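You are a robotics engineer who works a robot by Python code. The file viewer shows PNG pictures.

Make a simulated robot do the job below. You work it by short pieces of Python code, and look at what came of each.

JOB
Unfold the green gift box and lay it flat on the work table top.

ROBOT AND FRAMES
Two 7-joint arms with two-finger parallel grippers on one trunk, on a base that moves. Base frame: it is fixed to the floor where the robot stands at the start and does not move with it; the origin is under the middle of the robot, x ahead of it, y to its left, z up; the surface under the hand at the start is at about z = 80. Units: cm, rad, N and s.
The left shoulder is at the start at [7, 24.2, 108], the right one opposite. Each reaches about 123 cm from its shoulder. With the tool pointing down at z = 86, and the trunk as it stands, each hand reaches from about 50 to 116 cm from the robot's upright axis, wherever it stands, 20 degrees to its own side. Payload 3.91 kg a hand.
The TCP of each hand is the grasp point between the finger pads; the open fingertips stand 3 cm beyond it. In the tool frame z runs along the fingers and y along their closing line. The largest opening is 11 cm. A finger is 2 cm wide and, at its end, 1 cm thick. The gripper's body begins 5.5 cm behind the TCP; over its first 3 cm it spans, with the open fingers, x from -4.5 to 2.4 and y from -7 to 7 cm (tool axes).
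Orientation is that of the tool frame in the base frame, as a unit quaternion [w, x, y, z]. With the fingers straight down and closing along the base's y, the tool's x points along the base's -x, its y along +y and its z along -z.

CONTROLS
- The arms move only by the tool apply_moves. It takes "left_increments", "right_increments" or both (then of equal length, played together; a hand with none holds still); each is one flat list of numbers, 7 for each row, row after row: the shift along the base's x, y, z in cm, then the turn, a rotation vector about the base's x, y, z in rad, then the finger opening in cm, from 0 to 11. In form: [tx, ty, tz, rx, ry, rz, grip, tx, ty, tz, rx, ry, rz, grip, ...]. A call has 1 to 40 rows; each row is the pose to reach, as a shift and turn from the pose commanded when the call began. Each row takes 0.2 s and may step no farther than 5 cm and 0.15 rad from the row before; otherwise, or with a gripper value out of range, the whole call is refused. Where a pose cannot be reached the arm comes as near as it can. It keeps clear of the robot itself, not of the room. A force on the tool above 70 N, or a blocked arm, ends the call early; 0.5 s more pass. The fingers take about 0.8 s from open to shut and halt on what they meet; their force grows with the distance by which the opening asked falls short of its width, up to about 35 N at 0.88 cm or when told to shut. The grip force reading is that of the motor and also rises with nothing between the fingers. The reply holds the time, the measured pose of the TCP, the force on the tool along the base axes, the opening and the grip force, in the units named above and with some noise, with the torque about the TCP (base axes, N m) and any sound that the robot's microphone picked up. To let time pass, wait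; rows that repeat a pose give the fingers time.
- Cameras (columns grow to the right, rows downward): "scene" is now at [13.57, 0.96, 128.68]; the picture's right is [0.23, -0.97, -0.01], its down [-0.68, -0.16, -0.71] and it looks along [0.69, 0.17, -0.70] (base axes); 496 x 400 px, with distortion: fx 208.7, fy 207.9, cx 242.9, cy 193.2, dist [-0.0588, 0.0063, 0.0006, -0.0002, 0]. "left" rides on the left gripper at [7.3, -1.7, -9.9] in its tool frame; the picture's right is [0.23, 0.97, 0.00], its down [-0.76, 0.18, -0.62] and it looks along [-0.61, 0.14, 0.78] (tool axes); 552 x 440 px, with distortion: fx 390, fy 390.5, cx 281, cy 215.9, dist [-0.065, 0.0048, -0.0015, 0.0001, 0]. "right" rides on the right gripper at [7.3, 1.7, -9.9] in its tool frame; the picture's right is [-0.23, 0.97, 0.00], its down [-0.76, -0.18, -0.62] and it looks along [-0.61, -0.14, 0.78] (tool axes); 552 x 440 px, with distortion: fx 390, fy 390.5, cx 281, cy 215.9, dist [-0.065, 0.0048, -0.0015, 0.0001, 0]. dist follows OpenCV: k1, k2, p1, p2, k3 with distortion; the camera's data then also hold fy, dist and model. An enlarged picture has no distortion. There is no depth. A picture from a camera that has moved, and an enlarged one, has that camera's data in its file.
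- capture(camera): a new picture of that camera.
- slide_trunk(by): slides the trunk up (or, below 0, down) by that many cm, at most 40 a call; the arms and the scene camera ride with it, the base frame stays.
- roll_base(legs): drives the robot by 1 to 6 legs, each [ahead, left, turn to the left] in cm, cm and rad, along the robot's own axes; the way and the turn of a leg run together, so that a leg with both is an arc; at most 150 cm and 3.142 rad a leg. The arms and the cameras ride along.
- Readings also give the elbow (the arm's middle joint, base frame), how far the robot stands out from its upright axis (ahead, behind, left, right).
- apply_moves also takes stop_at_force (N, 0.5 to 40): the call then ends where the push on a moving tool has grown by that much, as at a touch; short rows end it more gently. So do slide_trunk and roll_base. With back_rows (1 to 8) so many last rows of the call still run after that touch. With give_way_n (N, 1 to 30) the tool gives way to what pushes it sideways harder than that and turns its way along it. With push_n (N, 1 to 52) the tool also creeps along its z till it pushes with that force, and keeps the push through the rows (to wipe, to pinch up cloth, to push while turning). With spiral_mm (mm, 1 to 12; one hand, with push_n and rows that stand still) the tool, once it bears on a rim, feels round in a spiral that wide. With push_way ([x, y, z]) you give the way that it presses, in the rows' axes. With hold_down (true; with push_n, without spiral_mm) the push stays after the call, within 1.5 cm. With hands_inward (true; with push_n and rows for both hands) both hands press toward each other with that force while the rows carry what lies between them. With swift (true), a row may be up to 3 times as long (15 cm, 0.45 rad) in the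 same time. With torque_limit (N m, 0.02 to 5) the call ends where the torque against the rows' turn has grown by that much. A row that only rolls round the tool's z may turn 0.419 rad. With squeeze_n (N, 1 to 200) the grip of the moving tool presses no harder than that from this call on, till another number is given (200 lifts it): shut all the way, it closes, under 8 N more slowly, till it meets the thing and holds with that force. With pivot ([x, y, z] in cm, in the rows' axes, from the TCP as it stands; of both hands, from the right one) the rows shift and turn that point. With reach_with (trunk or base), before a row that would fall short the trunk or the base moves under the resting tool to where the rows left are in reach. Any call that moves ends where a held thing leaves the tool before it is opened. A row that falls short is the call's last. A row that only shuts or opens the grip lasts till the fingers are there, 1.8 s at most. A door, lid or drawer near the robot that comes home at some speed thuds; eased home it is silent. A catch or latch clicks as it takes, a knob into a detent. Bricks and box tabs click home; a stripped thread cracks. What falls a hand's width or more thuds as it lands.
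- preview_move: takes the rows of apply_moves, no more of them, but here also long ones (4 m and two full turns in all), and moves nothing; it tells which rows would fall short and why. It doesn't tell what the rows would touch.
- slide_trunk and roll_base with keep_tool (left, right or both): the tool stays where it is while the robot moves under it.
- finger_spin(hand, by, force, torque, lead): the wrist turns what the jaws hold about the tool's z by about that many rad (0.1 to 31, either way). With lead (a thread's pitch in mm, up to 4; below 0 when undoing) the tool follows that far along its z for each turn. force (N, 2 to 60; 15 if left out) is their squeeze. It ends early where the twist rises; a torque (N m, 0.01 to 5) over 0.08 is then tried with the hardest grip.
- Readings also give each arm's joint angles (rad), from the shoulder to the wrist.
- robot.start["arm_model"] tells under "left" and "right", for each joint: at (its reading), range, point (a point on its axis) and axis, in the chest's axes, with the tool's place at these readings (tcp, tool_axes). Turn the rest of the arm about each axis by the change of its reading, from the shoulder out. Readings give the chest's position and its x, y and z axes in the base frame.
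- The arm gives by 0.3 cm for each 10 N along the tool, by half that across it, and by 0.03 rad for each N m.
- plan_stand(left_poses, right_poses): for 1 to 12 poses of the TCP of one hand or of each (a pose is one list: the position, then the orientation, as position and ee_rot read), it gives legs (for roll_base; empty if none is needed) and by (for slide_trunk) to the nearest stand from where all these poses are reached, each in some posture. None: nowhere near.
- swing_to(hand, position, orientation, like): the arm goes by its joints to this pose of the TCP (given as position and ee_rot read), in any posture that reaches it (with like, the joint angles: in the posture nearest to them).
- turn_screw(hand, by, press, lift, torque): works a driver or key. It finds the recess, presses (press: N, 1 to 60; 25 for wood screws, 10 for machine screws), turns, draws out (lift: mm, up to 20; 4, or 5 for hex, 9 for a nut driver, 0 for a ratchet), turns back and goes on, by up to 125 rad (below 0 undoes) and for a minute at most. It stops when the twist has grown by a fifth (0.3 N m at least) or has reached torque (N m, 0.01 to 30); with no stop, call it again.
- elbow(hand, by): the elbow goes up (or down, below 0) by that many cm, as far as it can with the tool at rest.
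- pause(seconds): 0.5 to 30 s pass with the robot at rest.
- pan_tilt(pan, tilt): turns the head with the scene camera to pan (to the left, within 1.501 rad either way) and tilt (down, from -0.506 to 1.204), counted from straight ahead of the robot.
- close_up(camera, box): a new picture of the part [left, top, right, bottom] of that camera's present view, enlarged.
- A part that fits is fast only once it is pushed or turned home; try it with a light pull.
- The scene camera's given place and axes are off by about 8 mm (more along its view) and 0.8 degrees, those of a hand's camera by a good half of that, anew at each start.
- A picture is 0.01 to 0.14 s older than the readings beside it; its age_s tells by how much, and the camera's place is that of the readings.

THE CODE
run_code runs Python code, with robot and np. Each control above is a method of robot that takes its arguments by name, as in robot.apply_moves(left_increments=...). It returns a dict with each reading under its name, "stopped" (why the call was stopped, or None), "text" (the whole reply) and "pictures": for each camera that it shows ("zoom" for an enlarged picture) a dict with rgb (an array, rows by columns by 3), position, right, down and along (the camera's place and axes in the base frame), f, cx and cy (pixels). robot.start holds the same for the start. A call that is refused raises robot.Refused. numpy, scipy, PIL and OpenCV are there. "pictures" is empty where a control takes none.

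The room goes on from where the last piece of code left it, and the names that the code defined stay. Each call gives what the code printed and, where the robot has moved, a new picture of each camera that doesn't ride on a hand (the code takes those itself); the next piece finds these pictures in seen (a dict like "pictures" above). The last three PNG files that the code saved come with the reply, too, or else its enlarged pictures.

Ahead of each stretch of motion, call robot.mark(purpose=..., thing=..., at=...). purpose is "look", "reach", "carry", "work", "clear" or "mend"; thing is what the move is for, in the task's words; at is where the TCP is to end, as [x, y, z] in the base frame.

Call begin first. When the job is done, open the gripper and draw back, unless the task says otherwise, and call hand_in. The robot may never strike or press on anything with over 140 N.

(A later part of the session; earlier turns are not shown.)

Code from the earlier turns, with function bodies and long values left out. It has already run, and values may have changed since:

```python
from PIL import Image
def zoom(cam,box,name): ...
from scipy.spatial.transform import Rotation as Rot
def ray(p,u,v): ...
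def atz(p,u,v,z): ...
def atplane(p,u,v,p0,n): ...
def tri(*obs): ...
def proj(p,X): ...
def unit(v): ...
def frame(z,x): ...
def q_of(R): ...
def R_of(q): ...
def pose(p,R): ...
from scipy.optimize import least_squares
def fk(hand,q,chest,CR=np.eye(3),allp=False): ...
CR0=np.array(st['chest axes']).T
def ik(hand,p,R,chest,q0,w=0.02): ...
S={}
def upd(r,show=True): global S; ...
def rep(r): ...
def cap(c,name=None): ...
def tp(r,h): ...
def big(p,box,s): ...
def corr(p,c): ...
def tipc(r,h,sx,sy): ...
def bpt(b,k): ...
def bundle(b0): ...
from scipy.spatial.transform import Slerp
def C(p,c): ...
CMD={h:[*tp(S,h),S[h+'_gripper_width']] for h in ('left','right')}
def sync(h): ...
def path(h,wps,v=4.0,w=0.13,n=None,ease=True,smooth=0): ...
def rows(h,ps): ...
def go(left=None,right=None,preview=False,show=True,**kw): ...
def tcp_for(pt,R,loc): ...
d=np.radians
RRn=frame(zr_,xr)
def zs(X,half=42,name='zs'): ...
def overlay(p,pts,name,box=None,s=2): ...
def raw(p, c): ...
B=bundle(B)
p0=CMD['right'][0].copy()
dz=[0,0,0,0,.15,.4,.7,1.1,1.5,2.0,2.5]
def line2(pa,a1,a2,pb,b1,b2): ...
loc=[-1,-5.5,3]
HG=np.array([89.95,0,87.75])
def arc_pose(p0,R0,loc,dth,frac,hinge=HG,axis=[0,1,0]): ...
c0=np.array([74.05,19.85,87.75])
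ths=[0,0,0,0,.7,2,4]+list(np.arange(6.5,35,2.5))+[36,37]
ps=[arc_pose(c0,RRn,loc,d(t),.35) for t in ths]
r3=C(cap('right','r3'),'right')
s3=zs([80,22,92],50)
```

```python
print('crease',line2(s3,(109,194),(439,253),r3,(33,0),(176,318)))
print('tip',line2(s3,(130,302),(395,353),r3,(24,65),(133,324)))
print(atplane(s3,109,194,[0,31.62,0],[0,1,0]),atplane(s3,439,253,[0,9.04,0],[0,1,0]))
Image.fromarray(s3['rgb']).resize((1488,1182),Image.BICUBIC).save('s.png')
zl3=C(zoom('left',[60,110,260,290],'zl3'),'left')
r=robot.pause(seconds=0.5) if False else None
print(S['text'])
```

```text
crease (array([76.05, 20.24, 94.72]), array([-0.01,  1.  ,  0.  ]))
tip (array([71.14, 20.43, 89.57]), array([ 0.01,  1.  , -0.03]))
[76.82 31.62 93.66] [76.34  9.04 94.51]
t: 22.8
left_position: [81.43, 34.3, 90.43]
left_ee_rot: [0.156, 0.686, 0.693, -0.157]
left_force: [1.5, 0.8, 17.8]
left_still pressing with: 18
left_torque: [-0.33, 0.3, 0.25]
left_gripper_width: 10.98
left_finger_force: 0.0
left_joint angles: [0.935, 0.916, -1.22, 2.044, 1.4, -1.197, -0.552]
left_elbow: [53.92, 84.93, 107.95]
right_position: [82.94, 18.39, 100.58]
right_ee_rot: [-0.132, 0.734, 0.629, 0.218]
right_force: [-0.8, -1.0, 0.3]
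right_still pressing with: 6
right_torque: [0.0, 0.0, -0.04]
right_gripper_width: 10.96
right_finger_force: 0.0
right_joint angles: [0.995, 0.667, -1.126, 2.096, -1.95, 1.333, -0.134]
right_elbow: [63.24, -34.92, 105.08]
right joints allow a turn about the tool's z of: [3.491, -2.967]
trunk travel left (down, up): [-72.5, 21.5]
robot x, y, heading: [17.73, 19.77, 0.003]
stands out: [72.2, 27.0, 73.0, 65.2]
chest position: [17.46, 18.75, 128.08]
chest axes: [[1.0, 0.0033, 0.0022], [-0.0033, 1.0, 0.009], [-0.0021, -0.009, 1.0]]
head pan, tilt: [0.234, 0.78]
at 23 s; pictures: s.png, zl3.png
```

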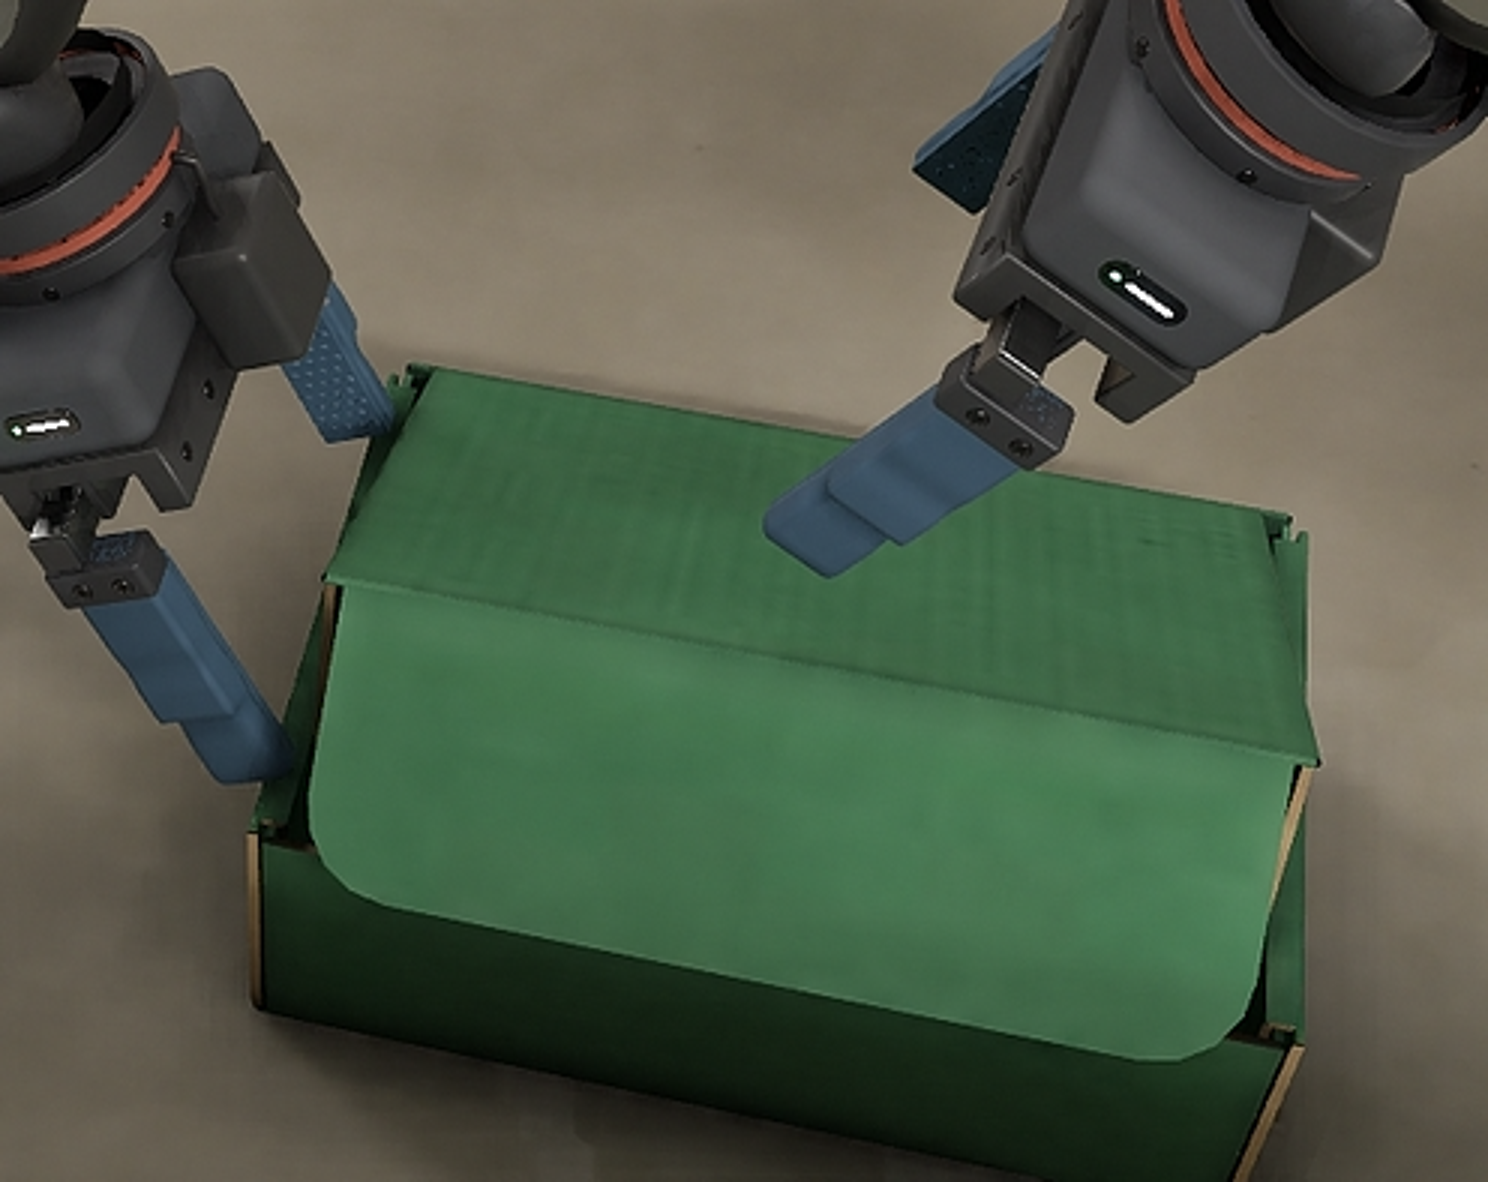

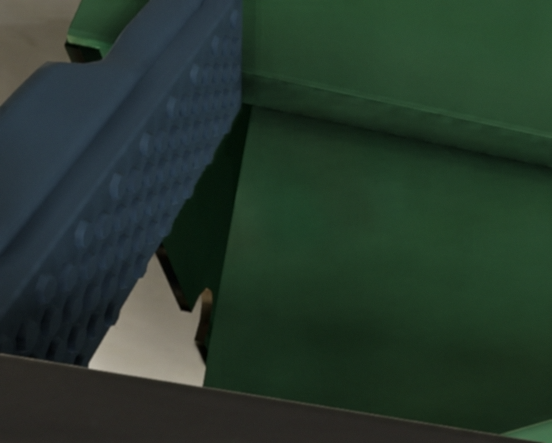

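```python
for uv in [(250,105),(205,385)]: print('dust edge',atplane(zl3,*uv,[0,31.55,0],[0,1,0]))
for uv in [(1305/3,770/3),(1275/3,915/3),(1268/3,960/3)]: print('dust edge R',atplane(s3,*uv,[0,9.15,0],[0,1,0]))
fn=unit([0.72,0,-0.69])
for uv in [(1292/3,765/3),(1250/3,1000/3),(1170/3,1062/3),(345/3,590/3)]: print('flap',atplane(s3,*uv,[76.05,20,94.72],fn))
def chest(): return np.array(S['chest position'])
def ikseq(h,poses,q=None,pr=True):
    q=np.array(S[h+'_joint angles']) if q is None else q
    for p,R,*_ in poses:
        q,e1,e2=ik(h,np.array(p),R,chest(),q,w=.3)
        if pr:
            a=fk(h,q,chest(),CR0,True);print(np.array(p),q,round(e1,1),round(e2,2),'el',a[3],'wr',a[5])
    return q
def dirv(a): return np.array([-np.cos(d(a)),0,np.sin(d(a))])
def flap_pose(th,phi,s=6.0,y=11.0,sg=1,g=0):
    p=HG+15.55*dirv(th)+s*dirv(th-phi);p[1]=y
    return [p,frame([0,1,0],sg*dirv(th-phi)),g]
for sg in (1,-1):
    seq=path('right',[flap_pose(26.6,73,sg=sg,y=3)])[::4]+[flap_pose(t,f,sg=sg) for t,f in [(26.6,73),(45,55),(65,35),(85,10),(105,-15),(120,-15)]]
    ikseq('right',seq);print()
```

```text
dust edge [75.86 31.55 88.04]
dust edge [76.44 31.55 92.67]
dust edge R [76.52  9.15 93.85]
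dust edge R [74.57  9.15 91.  ]
dust edge R [73.79  9.15 90.36]
flap [75.95  9.6  94.62]
flap [72.3   9.61 90.81]
flap [71.12 11.05 89.58]
flap [75.92 30.98 94.58]
[ 82.75  18.12 100.4 ] [ 0.98  0.69 -1.12  2.11 -1.96  1.3  -0.17] 0.0 0.0 el [ 61.98 -36.37 105.09] wr [ 79.42   9.07 116.78]
[80.7  15.27 98.51] [ 0.9   0.83 -1.16  2.23 -2.19  1.02 -0.49] 0.0 0.0 el [ 56.18 -42.04 104.91] wr [ 73.89   4.18 112.36]
[78.52 12.22 96.48] [ 0.82  0.97 -1.22  2.28 -2.36  0.62 -0.85] 0.0 0.0 el [ 49.78 -47.37 106.33] wr [ 69.99  -1.57 106.4 ]
[76.33  9.17 94.46] [ 0.92  1.1  -1.47  2.24 -2.52  0.12 -1.16] 0.0 0.0 el [ 47.04 -51.   111.37] wr [ 68.56  -7.23 100.1 ]
[74.15  6.12 92.44] [ 1.    1.14 -1.65  2.14 -2.83 -0.32 -1.3 ] 0.0 0.0 el [ 46.18 -52.15 113.64] wr [ 69.43 -12.17  94.49]
[72.1   3.27 90.54] [ 1.25  1.11 -1.99  2.03 -2.83 -0.69 -1.72] 0.0 0.0 el [ 49.75 -51.5  117.95] wr [ 71.67 -15.73  90.64]
[71.91 11.   90.37] [ 1.19  0.99 -1.93  2.05 -2.79 -0.58 -1.79] 0.0 0.0 el [ 54.18 -47.98 114.73] wr [71.92 -8.   90.37]
[73.05 11.   97.7 ] [ 1.44  1.   -2.09  2.12 -2.62 -0.57 -1.2 ] 0.0 0.0 el [ 56.01 -48.3  122.02] wr [73.05 -8.   97.7 ]
[ 78.18  11.   104.84] [ 1.72  0.93 -2.25  2.09 -2.46 -0.64 -0.48] 0.0 0.0 el [ 59.   -46.33 130.7 ] wr [ 78.18  -8.   104.83]
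[ 87.04  11.   109.04] [ 1.9   0.78 -2.41  1.93 -2.32 -0.8   0.34] 0.0 0.0 el [ 63.43 -40.84 138.54] wr [ 87.04  -8.   109.03]
[ 96.97  11.   107.97] [ 1.92  0.59 -2.52  1.67 -2.21 -1.    1.16] 0.0 0.0 el [ 68.84 -33.   140.97] wr [ 96.96  -8.   107.96]
[101.97  11.   105.46] [ 1.86  0.52 -2.54  1.51 -2.2  -1.08  1.46] 0.0 0.0 el [ 71.48 -29.4  138.91] wr [101.96  -8.   105.46]

[ 82.56  17.86 100.23] [ 0.97  0.69 -1.1   2.11 -1.92  1.29 -0.15] 0.0 0.0 el [ 61.48 -36.64 104.65] wr [ 79.93   8.37 116.48]
[78.51 12.2  96.48] [ 0.69  0.86 -0.93  2.12 -1.57  0.98 -0.29] 0.0 0.0 el [ 50.25 -43.56 100.48] wr [ 78.36  -2.84 108.08]
[74.18  6.17 92.47] [ 0.27  0.89 -0.63  2.07 -1.08  0.88 -0.62] 0.0 0.0 el [ 37.03 -45.21  94.38] wr [ 74.71 -12.34  96.73]
[71.91 11.   90.37] [ 0.15  0.76 -0.6   2.05 -0.95  0.82 -0.68] 0.0 0.0 el [ 33.72 -40.31  88.29] wr [71.9  -8.   90.37]
[73.05 11.   97.7 ] [ 0.34  0.88 -0.74  2.12 -0.83  0.7  -0.  ] 0.0 0.0 el [ 39.17 -44.74  94.67] wr [73.04 -8.   97.7 ]
[ 78.18  11.   104.84] [ 0.62  0.94 -0.9   2.09 -0.67  0.63  0.7 ] 0.0 0.0 el [ 46.33 -46.47 101.39] wr [ 78.18  -8.   104.85]
[ 87.04  11.   109.04] [ 0.9   0.91 -1.09  1.93 -0.48  0.66  1.42] 0.0 0.0 el [ 53.67 -45.27 107.18] wr [ 87.04  -8.   109.04]
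[ 96.97  11.   107.97] [ 1.09  0.82 -1.28  1.67 -0.29  0.76  2.05] 0.0 0.0 el [ 60.07 -41.71 110.77] wr [ 96.98  -8.   107.97]
[101.97  11.   105.46] [ 1.13  0.75 -1.34  1.51 -0.23  0.83  2.24] 0.0 0.0 el [ 62.94 -38.85 111.01] wr [101.97  -8.   105.46]
at 23 s; pictures: none, as the robot has not moved
```

```python
def gpts(p,R,g):
    L=[]
    for sy in (1,-1):
        for sx in (1,-1):
            for z,t in ((3,1),(1.7,1),(.4,1.5),(-2,1.5),(-4,1.5)):
                L+=[[sx,sy*g/2,z],[sx,sy*(g/2+t),z]]
    for x in (-2.5,0,2.4):
        for y in (-7,-3.5,0,3.5,7):
            for z in (-5.5,-8.5,-12): L.append([x,y,z])
    for y in (-2.5,2.5):
        for z in (-5.5,-11): L.append([-4.5,y,z])
    for x in (5.5,9.3):
        for y in (-3.7,3.7):
            for z in (-8,-12): L.append([x,y,z])
    return np.array(p)+R.apply(np.array(L,float))
def clear(ps,lo,hi):
    o=[]
    for p,R,g in ps:
        X=gpts(p,R,g);dd=np.maximum(np.maximum(np.array(lo)-X,X-np.array(hi)),0)
        o.append(round(float(np.linalg.norm(dd,axis=1).min()),1))
    return o
fd=dirv(-46.3);fn=np.array([0.723,0,-0.691])
G0=np.array([76.05,0,94.72])+5.0*fd+0.15*fn
RG=frame([0,1,0],-fd)
mid=Slerp([0,1],Rot.concatenate([CMD['right'][1],RG]))
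PR=path('right',[([81,9,101],mid(.4),5),([75.5,3.0,95],mid(.85),2),(G0+[0,4.5,0],RG,2)],smooth=2)
print(clear(PR,[71,7.8,80],[90.3,33,95]));print([round(gpts(*p)[:,2].min(),1) for p in PR])
go(right=PR,preview=True)
robot.mark(purpose="reach",thing="lid's tuck flap",at=list(G0+[0,11,0]))
go(right=PR)
r4=C(cap('right','r4'),'right');s4=zs([76,12,92],50)
overlay(r4,{'G':G0+[0,9.6,0],'G11':G0+[0,11,0],'cr':[75.95,9.6,94.62],'tip':[71.12,11.05,89.58],'FRT':bpt(B,'FRT')},'r4')
```

```text
[2.2, 2.6, 2.4, 2.3, 1.9, 1.1, 0.1, 0.4, 0.6, 0.8, 0.7, 0.3]
[np.float64(97.2), np.float64(97.6), np.float64(97.4), np.float64(97.3), np.float64(96.9), np.float64(96.1), np.float64(95.1), np.float64(93.3), np.float64(90.8), np.float64(88.2), np.float64(85.9), np.float64(84.4)]
12 rows every row is in reach
t 25.7 stopped None
left [81.43 34.31 90.43] z [ 0.   -0.43 -0.9 ] F [0.6, 1.0, 18.2] T [-0.29, 0.31, 0.21] w 10.98 gf 0.1 q [ 0.94  0.92 -1.22  2.04  1.4  -1.2  -0.56] el [ 53.92  84.93 107.95]
right [72.67  4.51 90.92] z [-0.  1. -0.] F [-0.2, -0.7, -0.3] T [-0.01, 0.0, 0.01] w 1.99 gf 0.0 q [ 0.18  0.9  -0.62  2.02 -0.76  0.84 -0.8 ] el [ 34.21 -45.17  93.52]
at 26 s; pictures: scene, zs.png, r4.png
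```

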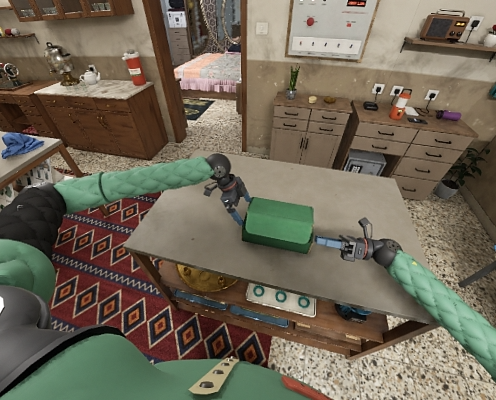

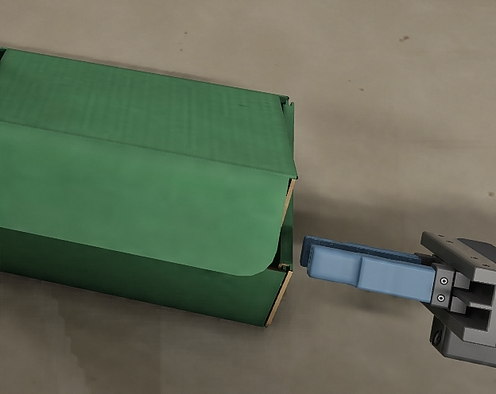

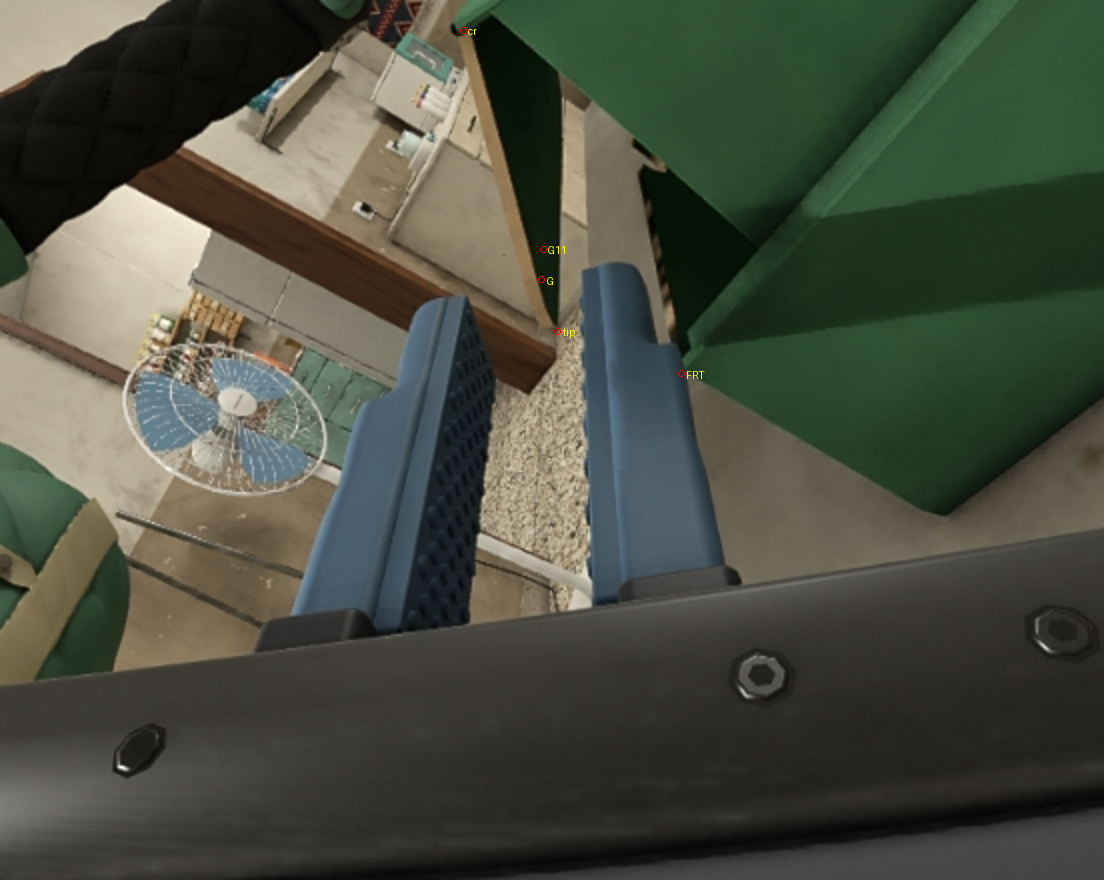

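```python
Gp=G0+[0,10.8,0]
go(right=path('right',[(Gp,RG,2)],n=4)+[[Gp,RG,0]],squeeze_n=10)
H2=np.array([89.9,0,87.7]);th0,ph0=26.3,72.6
def fpose(th,phi):
    base=lambda t,f:H2+15.4*dirv(t)+4.85*dirv(t-f)
    return [Gp+base(th,phi)-base(th0,ph0),frame([0,1,0],-dirv(th-phi)),0]
def sramp(n):
    wt=np.ones(n);wt[0]=wt[-1]=.35;wt[1]=wt[-2]=.75;return np.cumsum(wt)/wt.sum()
ps=[fpose(th0+(70-th0)*u,ph0+(30-ph0)*u) for u in sramp(14)]
robot.mark(purpose="work",thing="open the lid and straighten its tuck flap",at=list(ps[-1][0]))
if S['right_gripper_width']>0.05 or True: go(right=ps)
r4=C(cap('right','r4'),'right');l4=C(cap('left','l4'),'left');s4=zs([82,20,94],55)
```

```text
t 28.1 stopped None
left [81.43 34.31 90.43] z [-0.   -0.43 -0.9 ] F [0.6, 0.3, 17.4] T [-0.31, 0.31, 0.22] w 10.98 gf 0.0 q [ 0.94  0.92 -1.22  2.04  1.4  -1.2  -0.56] el [ 53.95  85.07 107.76]
right [72.62 10.84 91.06] z [-0.  1.  0.] F [-0.5, 2.2, 1.4] T [-0.1, -0.02, -0.03] w 0.24 gf 24.9 q [ 0.25  0.82 -0.72  2.04 -0.86  0.76 -0.72] el [ 37.24 -42.11  91.15]
t 31.4 stopped None
left [81.43 34.32 90.43] z [ 0.   -0.43 -0.9 ] F [1.6, -0.2, 16.5] T [-0.33, 0.3, 0.18] w 10.98 gf 0.0 q [ 0.94  0.92 -1.22  2.04  1.4  -1.2  -0.56] el [ 53.71  85.09 107.93]
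right [ 80.82  10.86 105.35] z [-0.    1.    0.01] F [-3.2, 1.4, 5.3] T [-0.03, -0.19, 0.01] w 0.39 gf 11.4 q [ 0.78  0.95 -1.07  2.04 -0.52  0.61  0.76] el [ 50.   -46.46 105.07]
at 31 s; pictures: scene, r4.png, l4.png, zs.png
```

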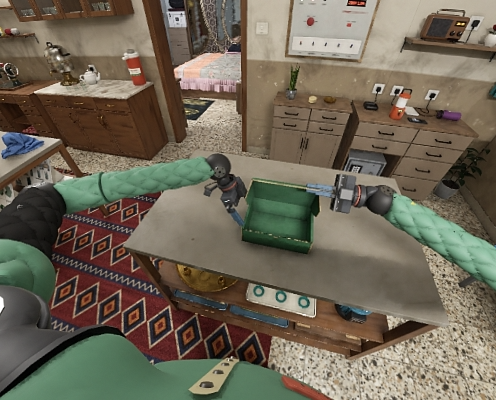

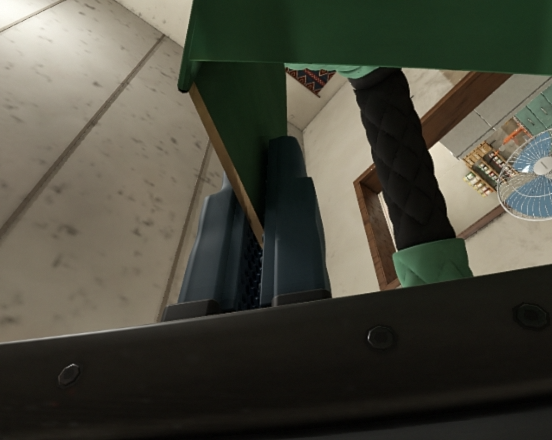

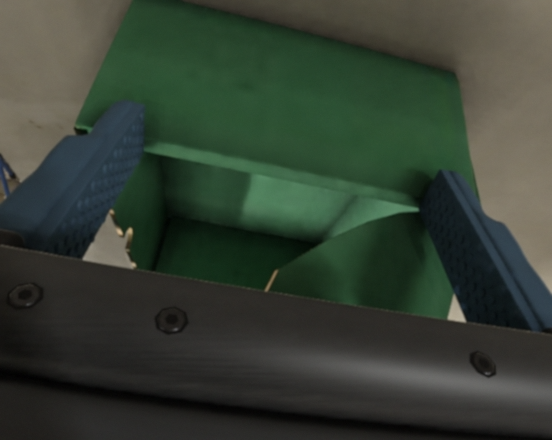

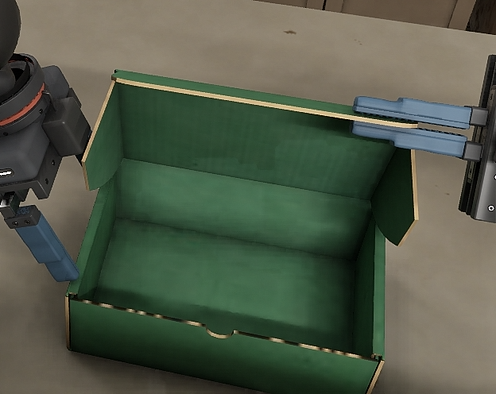

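```python
ps=[]
for u in sramp(14):
    t=70+45*u;p=fpose(t,30-47*u);p[0]=p[0]+.2*min(1,3*u)*dirv(t);ps.append(p)
robot.mark(purpose="work",thing="open the lid and straighten its tuck flap",at=list(ps[-1][0]))
go(right=ps+[ps[-1]]*2)
print([l for l in S['text'].split('\n') if 'mean' in l])
r4=C(cap('right','r4'),'right');l4=C(cap('left','l4'),'left');s4=zs([88,20,96],55)
```

```text
t 34.6 stopped None
left [81.43 34.31 90.43] z [-0.   -0.43 -0.9 ] F [1.2, 0.3, 17.8] T [-0.3, 0.28, 0.19] w 10.98 gf 0.1 q [ 0.94  0.92 -1.22  2.04  1.4  -1.2  -0.56] el [ 54.03  85.04 107.68]
right [ 99.8   10.88 105.59] z [0.01 1.   0.  ] F [1.7, 0.3, 3.1] T [-0.13, -0.01, 0.1] w 0.27 gf 10.5 q [ 1.21  0.79 -1.46  1.58 -0.12  0.78  2.1 ] el [ 63.18 -40.06 114.17]
['left_mean force: [0.28, 0.95, 17.89]', 'right_mean force: [2.24, 1.94, 4.19]']
at 35 s; pictures: scene, r4.png, l4.png, zs.png
```

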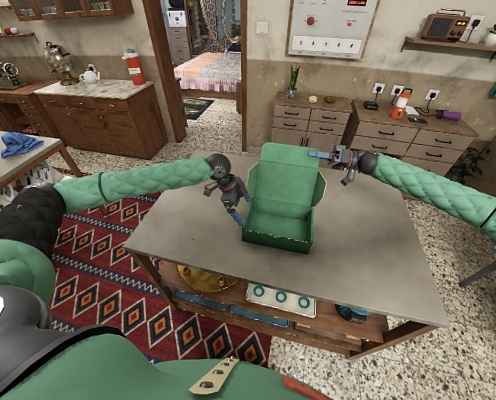

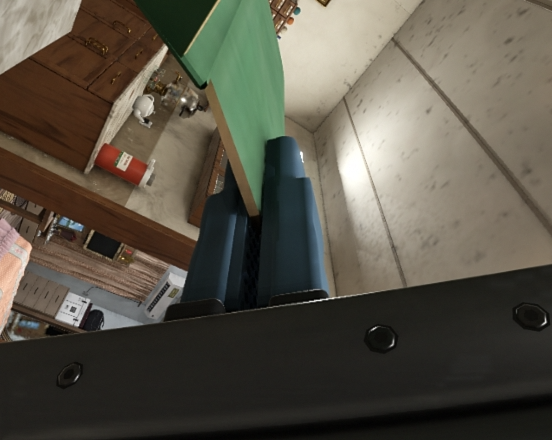

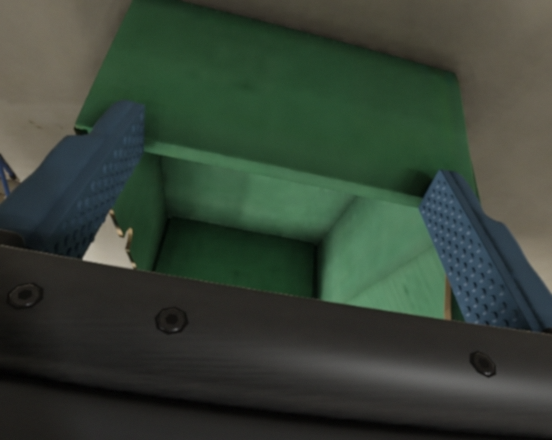

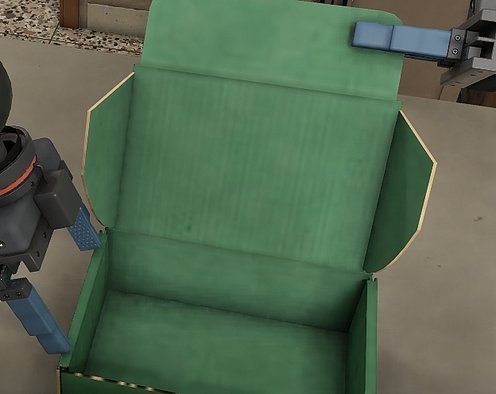

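```python
def bright(p,name,g=1.8,s=2):
    a=(255*(p['rgb']/255.)**(1/g)).astype(np.uint8);Image.fromarray(a).resize((a.shape[1]*s,a.shape[0]*s),Image.BICUBIC).save(name+'.png')
za1=C(zoom('left',[130,140,360,320],'t'),'left');bright(za1,'b1')
za2=C(zoom('scene',[236,190,319,257],'t'),'scene');bright(za2,'b2',1.5)
import os;os.remove('t.png')
```

```text
at 35 s; pictures: b1.png, b2.png
```

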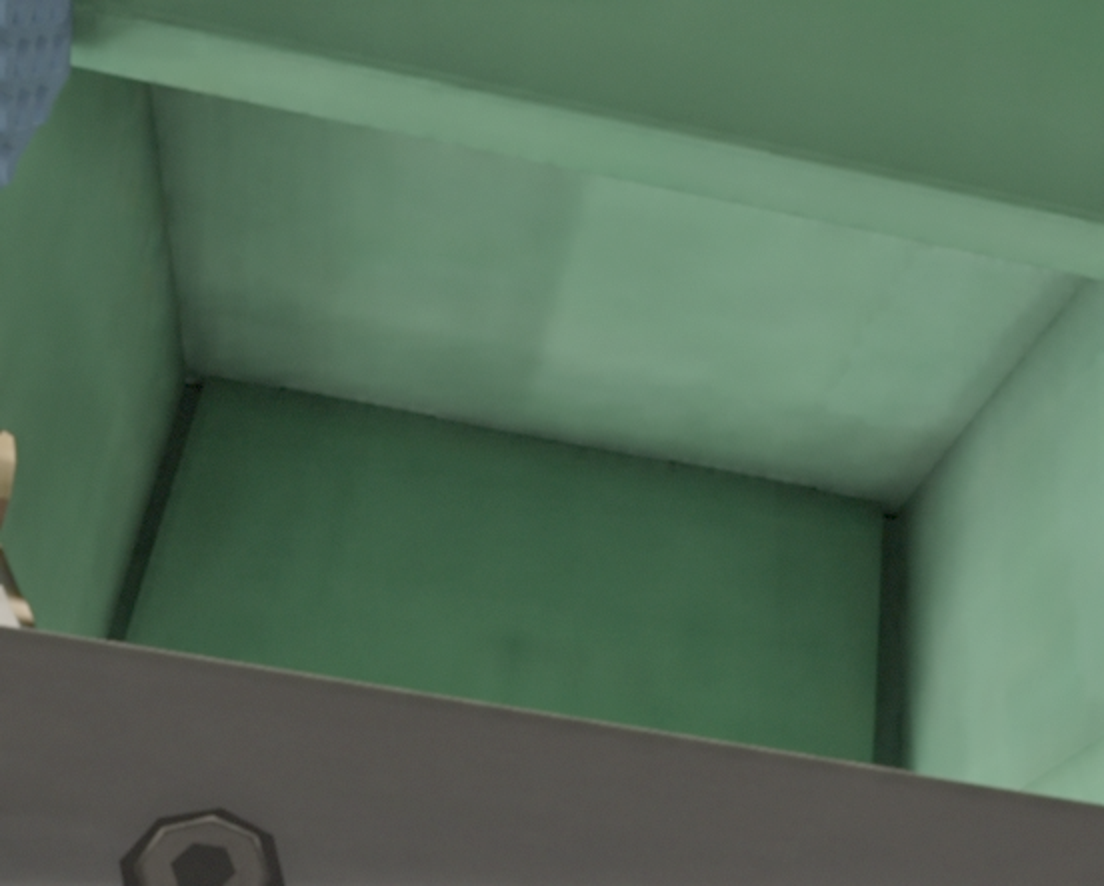

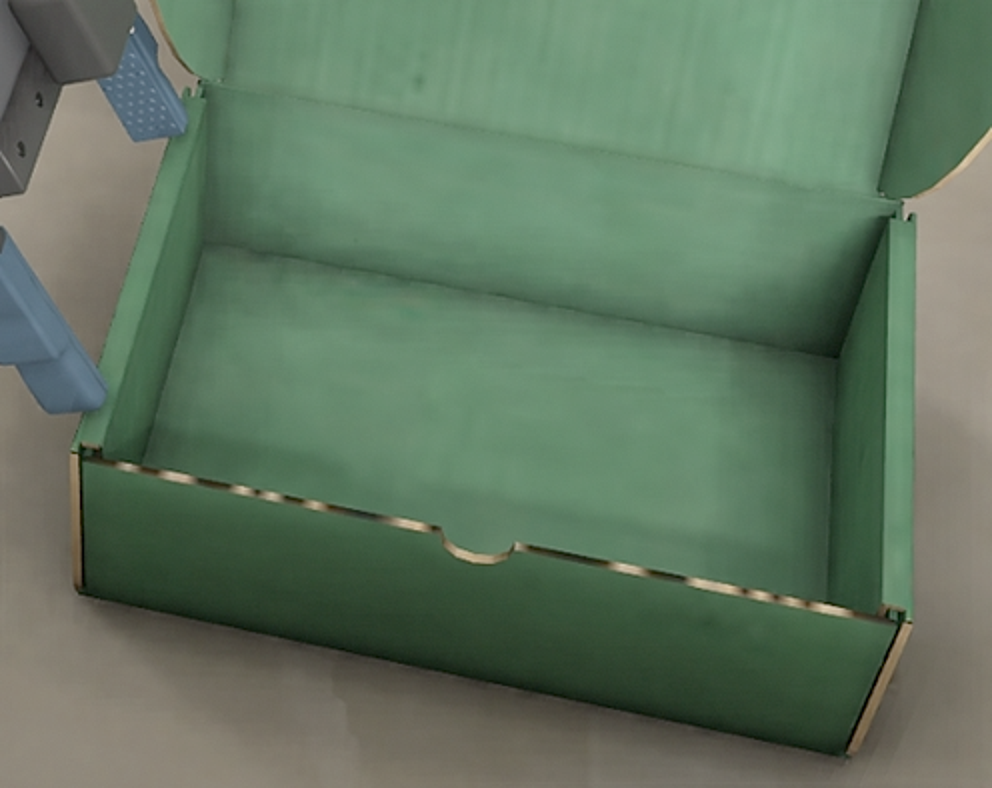

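```python
p0,R0,_=CMD['right']
robot.mark(purpose="clear",thing="lid's tuck flap",at=list(p0+[-3,-9,0]))
go(right=[[p0,R0,2.5],[p0+[0,-.5,0],R0,5],[p0+[-.3,-2.5,.2],R0,5],[p0+[-1,-5.5,.5],R0,5],[p0+[-2.2,-8,.5],R0,5],[p0+[-3,-9,.3],R0,5]])
r5=C(cap('right','r5'),'right');s5=zs([88,20,97],55);big(s5,(0,0,496,394),3).save('zs.png')
```

```text
t 36.9 stopped None
left [81.43 34.31 90.43] z [-0.   -0.43 -0.9 ] F [-0.1, 0.4, 18.9] T [-0.32, 0.28, 0.2] w 10.98 gf 0.0 q [ 0.94  0.92 -1.22  2.04  1.4  -1.2  -0.56] el [ 53.79  85.25 107.91]
right [ 96.65   1.85 105.73] z [0.01 1.   0.01] F [-0.5, 0.5, 0.0] T [0.05, -0.01, 0.0] w 5.0 gf 0.0 q [ 1.18  0.94 -1.44  1.64 -0.1   0.86  2.09] el [ 57.34 -45.41 115.04]
at 37 s; pictures: scene, r5.png, zs.png
```

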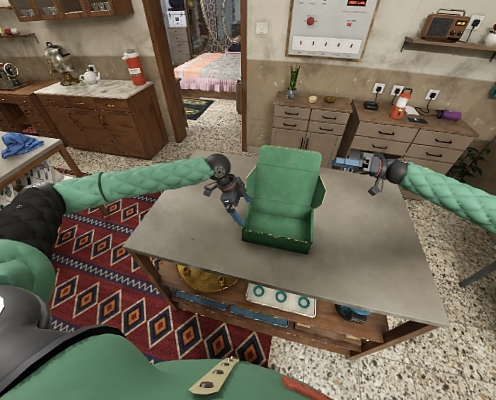

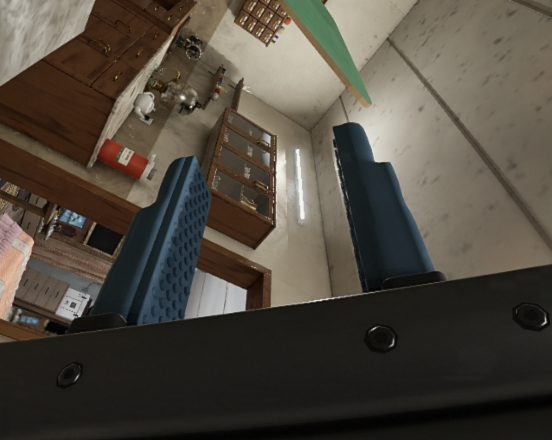

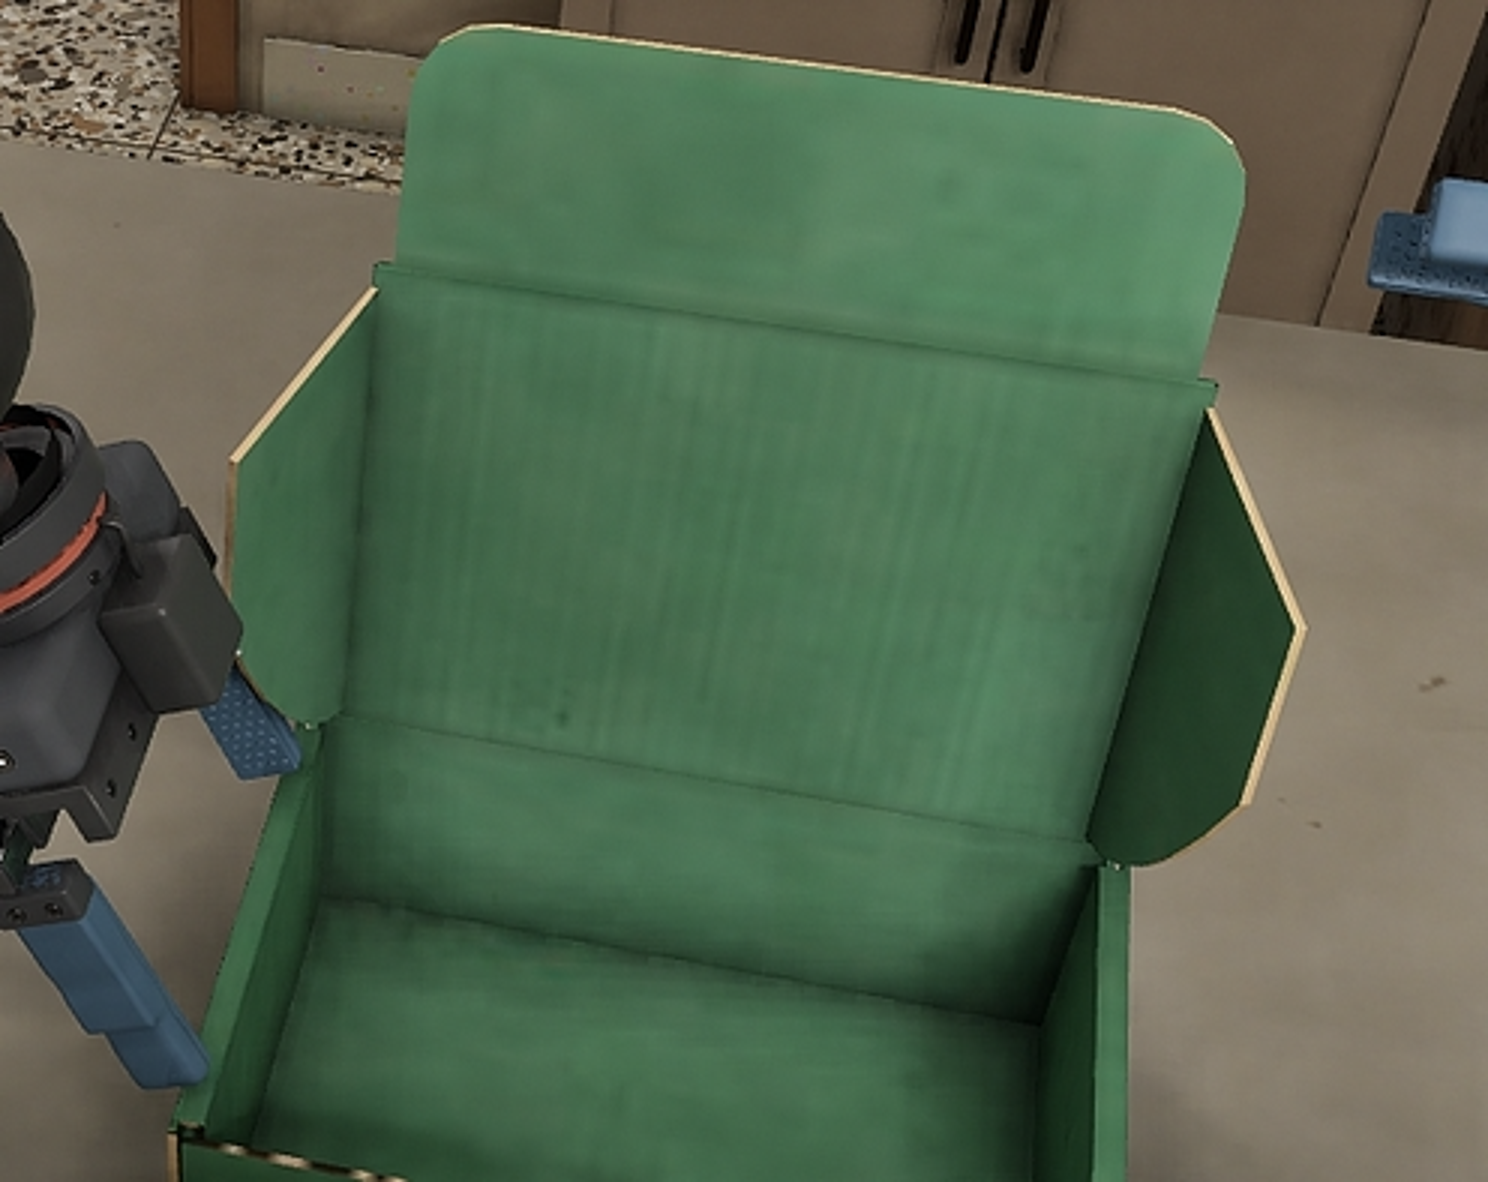

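```python
def px(u,v,s=3): return (u/s-.5+.5/s,v/s-.5+.5/s)
def fitlid(x):
    th,ph,pl_,pr_,Ll,a0,a1,Ld,hx=x
    H=np.array([hx,0,87.7]);u=dirv(th);nin=dirv(th-90)
    cr=H+Ll*u;res=[]
    Y=lambda p,y:p+[0,y,0]
    def add(p,X,uv): res.extend(proj(p,X)[0]-uv)
    add(s5,Y(cr,31.55),px(375,265));add(s5,Y(cr,8.95),px(1217,383))
    tip=cr+7.0*dirv(th-ph)
    add(s5,Y(tip,29.2),px(490,27));add(s5,Y(tip,11.2),px(1175,110))
    res.extend((proj(r5,Y(tip,11.2))[0]-(370,104))/3)
    for sgn,y0,f,uv in ((1,31.4,pl_,[(375,290),(235,461)]),(-1,9.1,pr_,[(1210,410),(1301,629)])):
        df=np.cos(d(f))*np.array([0,sgn,0])+np.sin(d(f))*nin
        add(s5,Y(H+a0*u,y0),px(*uv[0]));add(s5,Y(H+a1*u,y0)+Ld*df,px(*uv[1]))
    res+=[(Ll-15.4)/.15,(hx-89.85)/.15,(Ld-6.9)/.5]
    return np.array(res)
s=least_squares(fitlid,[105,0,70,70,15.4,14.6,12,7,89.9]);print(s.x,s.fun)
th,ph,fl,fr,Ll,a0,a1,Ld,hx=s.x
u=dirv(th);nin=dirv(th-90);H3=np.array([hx,0,87.7])
df=np.cos(d(fr))*np.array([0,-1,0])+np.sin(d(fr))*nin
for uv in [(1301,629),(1246,802),(1165,860),(1125,866)]:
    X=atplane(s5,*px(*uv),H3+[0,9.1,0],np.cross(u,df))-H3-[0,9.1,0];print(X@u,X@df)
```

```text
[100.09  -6.11  68.36  69.14  15.61  14.85  12.48   6.9   89.88] [ 0.58  0.13  1.25  0.64 -0.49  0.02  6.48  1.7  -1.84  0.82  1.68  0.2  -0.05  0.12 -0.71 -0.26 -0.   -0.12  1.37  0.21 -0.  ]
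12.473751297374795 6.904882040714995
7.046953071277056 6.893158278120792
2.8979010497171913 4.10781743611375
1.2125837154008 2.2697998108494257
at 37 s; pictures: none, as the robot has not moved
```

```python
def gboxes(g):
    Bx=[]
    for sy in (1,-1):
        for (z0_,z1_,t) in ((.5,3,1),(-4,.5,1.5),(-5.5,-4,1.7)):
            a,b=sorted((sy*g/2,sy*(g/2+t)));Bx.append(([-1,a,z0_],[1,b,z1_]))
    Bx+=[([-2.4,-7,-8.5],[2.4,7,-5.5]),([-4.5,-2.6,-11],[0,2.6,-5.5]),([-3.3,-6,-12],[3.3,6,-8.5]),([-4.2,-4.2,-16],[4.2,4.2,-12]),([3,-3.7,-13],[9.5,3.7,-8]),([-5.5,-5.5,-25],[5.5,5.5,-15])]
    return np.array([b[0] for b in Bx],float),np.array([b[1] for b in Bx],float)
def gdist(ps,X,part=slice(None)):
    o=[]
    for i,(p,R,g) in enumerate(ps):
        XX=X[i] if isinstance(X,list) else X
        Lc=R.inv().apply(XX-p);lo,hi=gboxes(g);lo,hi=lo[part],hi[part]
        dd=np.maximum(lo[None]-Lc[:,None],Lc[:,None]-hi[None])
        sd=np.linalg.norm(np.maximum(dd,0),axis=2)+np.minimum(dd.max(2),0)
        o.append(round(float(sd.min()),1))
    return o
def quad(a,b,c,e,st=.4):
    a,b,c,e=map(np.array,(a,b,c,e));n=int(max(np.linalg.norm(b-a),np.linalg.norm(c-e))/st)+2;m=int(max(np.linalg.norm(e-a),np.linalg.norm(c-b))/st)+2
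    U,V=np.meshgrid(np.linspace(0,1,n),np.linspace(0,1,m));U=U.reshape(-1,1);V=V.reshape(-1,1)
    return (1-V)*((1-U)*a+U*b)+V*((1-U)*e+U*c)
Yv=lambda y:np.array([0,y,0.])
def dfv(sgn,f): return np.cos(d(f))*np.array([0,sgn,0])+np.sin(d(f))*nin
def lidpts(fl,fr):
    cr=H3+15.6*u;tip=cr+7*dirv(th-ph)
    P=[quad(H3+Yv(9),H3+Yv(31.5),cr+Yv(31.5),cr+Yv(9)),quad(cr+Yv(9.5),cr+Yv(31),tip+Yv(31),tip+Yv(9.5))]
    for sgn,y0,f in ((1,31.4,fl),(-1,9.1,fr)):
        o=H3+Yv(y0);P.append(quad(o+.5*u,o+14.85*u,o+12.5*u+6.9*dfv(sgn,f),o+4.5*u+6.9*dfv(sgn,f)))
    return np.vstack(P)
boxtop=np.vstack([quad([73.3,7.9,87.85],[89.5,7.9,87.85],[89.5,32.7,87.85],[73.3,32.7,87.85])])
def dust_pose(sgn,f,back=0,g=0,beta=40):
    y0=31.4 if sgn>0 else 9.1;df=dfv(sgn,f);b=d(beta)
    z=-np.cos(b)*u-np.sin(b)*df;x=(np.cos(b)*df-np.sin(b)*u)*sgn
    return [H3+Yv(y0)+11.8*u+5.2*df-back*z,frame(z,x),g]
L1=dust_pose(1,fl,6.5,3);R1=dust_pose(-1,fr,6.5,3)
def mixR(a,b,t): return Slerp([0,1],Rot.concatenate([a,b]))(t)
wl=[([79.5,37.5,93],CMD['left'][1],9),([78.5,38,101],mixR(CMD['left'][1],L1[1],.55),4),L1]
wr=[([92,-1.5,107],mixR(CMD['right'][1],R1[1],.35),4),([85,2,107],mixR(CMD['right'][1],R1[1],.8),3),R1]
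n=max(len(path('left',wl)),len(path('right',wr)))
PL=path('left',wl,n=n,smooth=2);PR=path('right',wr,n=n,smooth=2)
X=np.vstack([lidpts(fl,fr),boxtop])
print(gdist(PL,X));print(gdist(PR,X))
fs=np.linspace(69,-14,8)
for sgn in (1,-1): print(gdist([dust_pose(sgn,f) for f in fs],[lidpts(f,f) for f in fs],slice(6,None)))
ikseq('left',PL[::4]+[dust_pose(1,f) for f in fs[::3]]+[dust_pose(1,-14)]);ikseq('right',PR[::4]+[dust_pose(-1,f) for f in fs[::3]]+[dust_pose(-1,-14)])
go(PL,PR,preview=True);
```

```text
[0.7, 1.4, 1.8, 2.1, 2.3, 2.3, 2.4, 2.7, 3.0, 3.3, 3.7, 4.0, 4.3, 4.6, 4.7, 4.7, 4.3, 3.9, 3.4, 2.9, 2.5, 2.3, 2.3, 2.4, 2.4, 2.4]
[4.9, 5.2, 5.6, 6.2, 6.4, 6.4, 6.5, 6.5, 6.6, 6.6, 6.5, 6.5, 6.1, 5.7, 5.4, 5.0, 4.7, 4.5, 4.2, 4.0, 3.6, 3.2, 2.8, 2.5, 2.4, 2.4]
[3.9, 3.9, 3.9, 3.9, 3.9, 3.9, 3.9, 3.9]
[3.9, 3.9, 3.9, 3.9, 3.9, 3.9, 3.7, 3.6]
[81.04 34.92 90.94] [ 0.94  0.93 -1.22  2.06  1.4  -1.21 -0.55] 0.0 0.0 el [ 53.68  84.97 108.45] wr [ 81.05  43.08 108.1 ]
[79.4  37.52 93.98] [ 0.95  1.   -1.19  2.13  1.41 -1.2  -0.46] 0.0 0.0 el [ 51.17  87.55 110.56] wr [ 78.75  45.79 111.07]
[79.04 37.73 96.69] [ 0.94  1.03 -1.15  2.2   1.34 -1.18 -0.19] 0.0 0.0 el [ 50.13  88.47 111.34] wr [ 76.55  46.02 113.6 ]
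[78.7  37.9  99.38] [ 0.94  1.05 -1.12  2.26  1.25 -1.18  0.08] 0.0 0.0 el [ 49.52  89.02 111.93] wr [ 74.4   45.8  116.12]
[ 79.47  37.47 101.78] [ 0.95  1.03 -1.08  2.29  1.15 -1.23  0.36] 0.0 0.0 el [ 50.38  88.49 111.8 ] wr [ 73.49  44.59 118.36]
[ 81.81  36.19 103.74] [ 0.97  0.97 -1.06  2.27  1.06 -1.32  0.61] 0.0 0.0 el [ 53.05  86.48 110.9 ] wr [ 74.38  42.17 120.18]
[ 83.93  35.03 105.5 ] [ 1.    0.9  -1.05  2.25  0.98 -1.42  0.84] 0.0 0.0 el [ 55.77  84.22 110.18] wr [ 75.39  39.68 121.82]
[ 87.17  33.26 100.17] [ 0.96  0.84 -1.1   2.16  0.88 -1.37  0.84] 0.0 0.0 el [ 56.94  81.89 107.36] wr [ 78.49  37.65 116.5 ]
[89.13 35.74 99.82] [ 0.89  0.9  -0.98  2.01  1.36 -1.16  0.01] 0.0 0.0 el [ 53.85  84.2  107.14] wr [ 85.05  45.94 115.33]
[92.14 36.6  99.28] [ 0.89  0.79 -0.9   1.75  1.75 -1.41 -0.77] 0.0 0.0 el [ 57.09  80.02 104.46] wr [ 95.14  48.81 113.53]
[93.19 36.45 99.1 ] [ 0.91  0.73 -0.9   1.66  1.83 -1.54 -0.98] 0.0 0.0 el [ 59.19  77.82 104.18] wr [ 98.65  48.3  112.91]
[ 96.41   1.6  105.8 ] [ 1.18  0.94 -1.44  1.63 -0.12  0.9   2.06] 0.0 0.0 el [ 57.   -46.2  115.38] wr [ 96.87 -17.4  106.08]
[ 94.42   0.2  106.34] [ 1.27  0.93 -1.47  1.61 -0.36  1.12  1.87] 0.0 0.0 el [ 58.2  -45.93 117.88] wr [ 98.93 -17.82 110.36]
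[ 92.18  -1.17 106.91] [ 1.35  0.94 -1.49  1.65 -0.63  1.26  1.64] 0.0 0.0 el [ 58.65 -46.18 120.78] wr [ 98.73 -16.59 115.89]
[ 89.67  -0.33 107.  ] [ 1.43  0.94 -1.52  1.77 -0.93  1.28  1.44] 0.0 0.0 el [ 58.9  -46.34 123.32] wr [ 95.41 -12.19 120.7 ]
[ 87.1    0.95 107.  ] [ 1.49  0.96 -1.55  1.94 -1.26  1.25  1.29] 0.0 0.0 el [ 58.62 -46.76 125.39] wr [ 89.39  -7.29 123.97]
[ 84.95   2.64 106.77] [ 1.53  0.96 -1.59  2.11 -1.64  1.2   1.18] 0.0 0.0 el [ 58.42 -46.98 126.53] wr [ 82.03  -2.87 124.72]
[ 84.28   5.36 105.89] [ 1.52  0.94 -1.64  2.24 -2.06  1.17  1.09] 0.0 0.0 el [ 59.47 -46.1  126.17] wr [ 76.06   0.99 122.45]
[ 87.17   7.24 100.17] [ 1.45  0.87 -1.68  2.16 -2.18  1.11  1.09] 0.0 0.0 el [ 61.74 -43.82 123.31] wr [ 78.49   2.86 116.5 ]
[89.13  4.76 99.82] [ 1.36  0.96 -1.57  2.01 -1.66  0.86  0.09] 0.0 0.0 el [ 57.69 -46.98 120.97] wr [ 85.04  -5.43 115.33]
[92.14  3.9  99.28] [ 1.22  0.87 -1.38  1.76 -1.17  1.15 -0.83] 0.0 0.0 el [ 59.98 -43.87 115.99] wr [ 95.13  -8.31 113.53]
[93.19  4.05 99.1 ] [ 1.22  0.82 -1.35  1.66 -1.09  1.29 -1.05] 0.0 0.0 el [ 61.9  -41.73 115.07] wr [ 98.64  -7.8  112.91]
26 rows every row is in reach
at 37 s; pictures: scene
```

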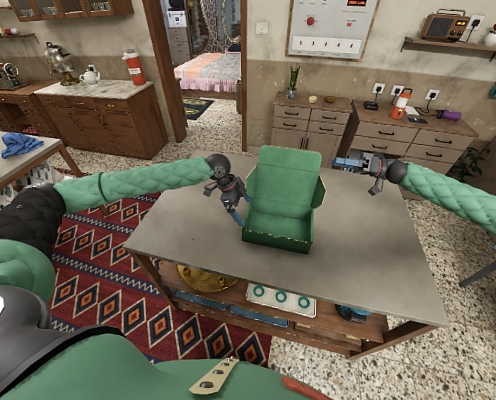

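```python
robot.mark(purpose="reach",thing="the lid's two dust flaps",at=list(dust_pose(1,fl)[0]))
go(PL,PR)
for h in CMD: print(h,np.array(S[h+'_position'])-CMD[h][0], (R_of(S[h+'_ee_rot'])*CMD[h][1].inv()).as_rotvec())
l6=C(cap('left'),'left');r6=C(cap('right'),'right');s6=zs([86,20,99],60)
for p,sgn,y0,f,nm in ((l6,1,31.4,fl,'l6'),(r6,-1,9.1,fr,'r6')):
    o=H3+Yv(y0);overlay(p,{'c':o+12.48*u+6.9*dfv(sgn,f),'root':o+14.85*u,'low':o+7.05*u+6.9*dfv(sgn,f)},nm)
```

```text
t 43.1 stopped None
left [ 84.14  34.8  105.14] z [ 0.45 -0.23 -0.86] F [0.6, -0.4, -0.7] T [0.03, -0.01, -0.01] w 3.05 gf 0.1 q [ 0.99  0.9  -1.06  2.25  0.97 -1.41  0.84] el [ 55.63  84.81 109.76]
right [ 84.07   5.79 105.88] z [ 0.45  0.23 -0.86] F [-0.5, 0.2, 0.3] T [-0.01, 0.0, 0.0] w 3.15 gf 0.1 q [ 1.52  0.92 -1.65  2.25 -2.1   1.18  1.1 ] el [ 60.7  -45.05 125.95]
left [-0.1  -0.06 -0.61] [ 0.01 -0.   -0.01]
right [-0.12  0.03  0.12] [0. 0. 0.]
at 43 s; pictures: scene, zs.png, l6.png, r6.png
```

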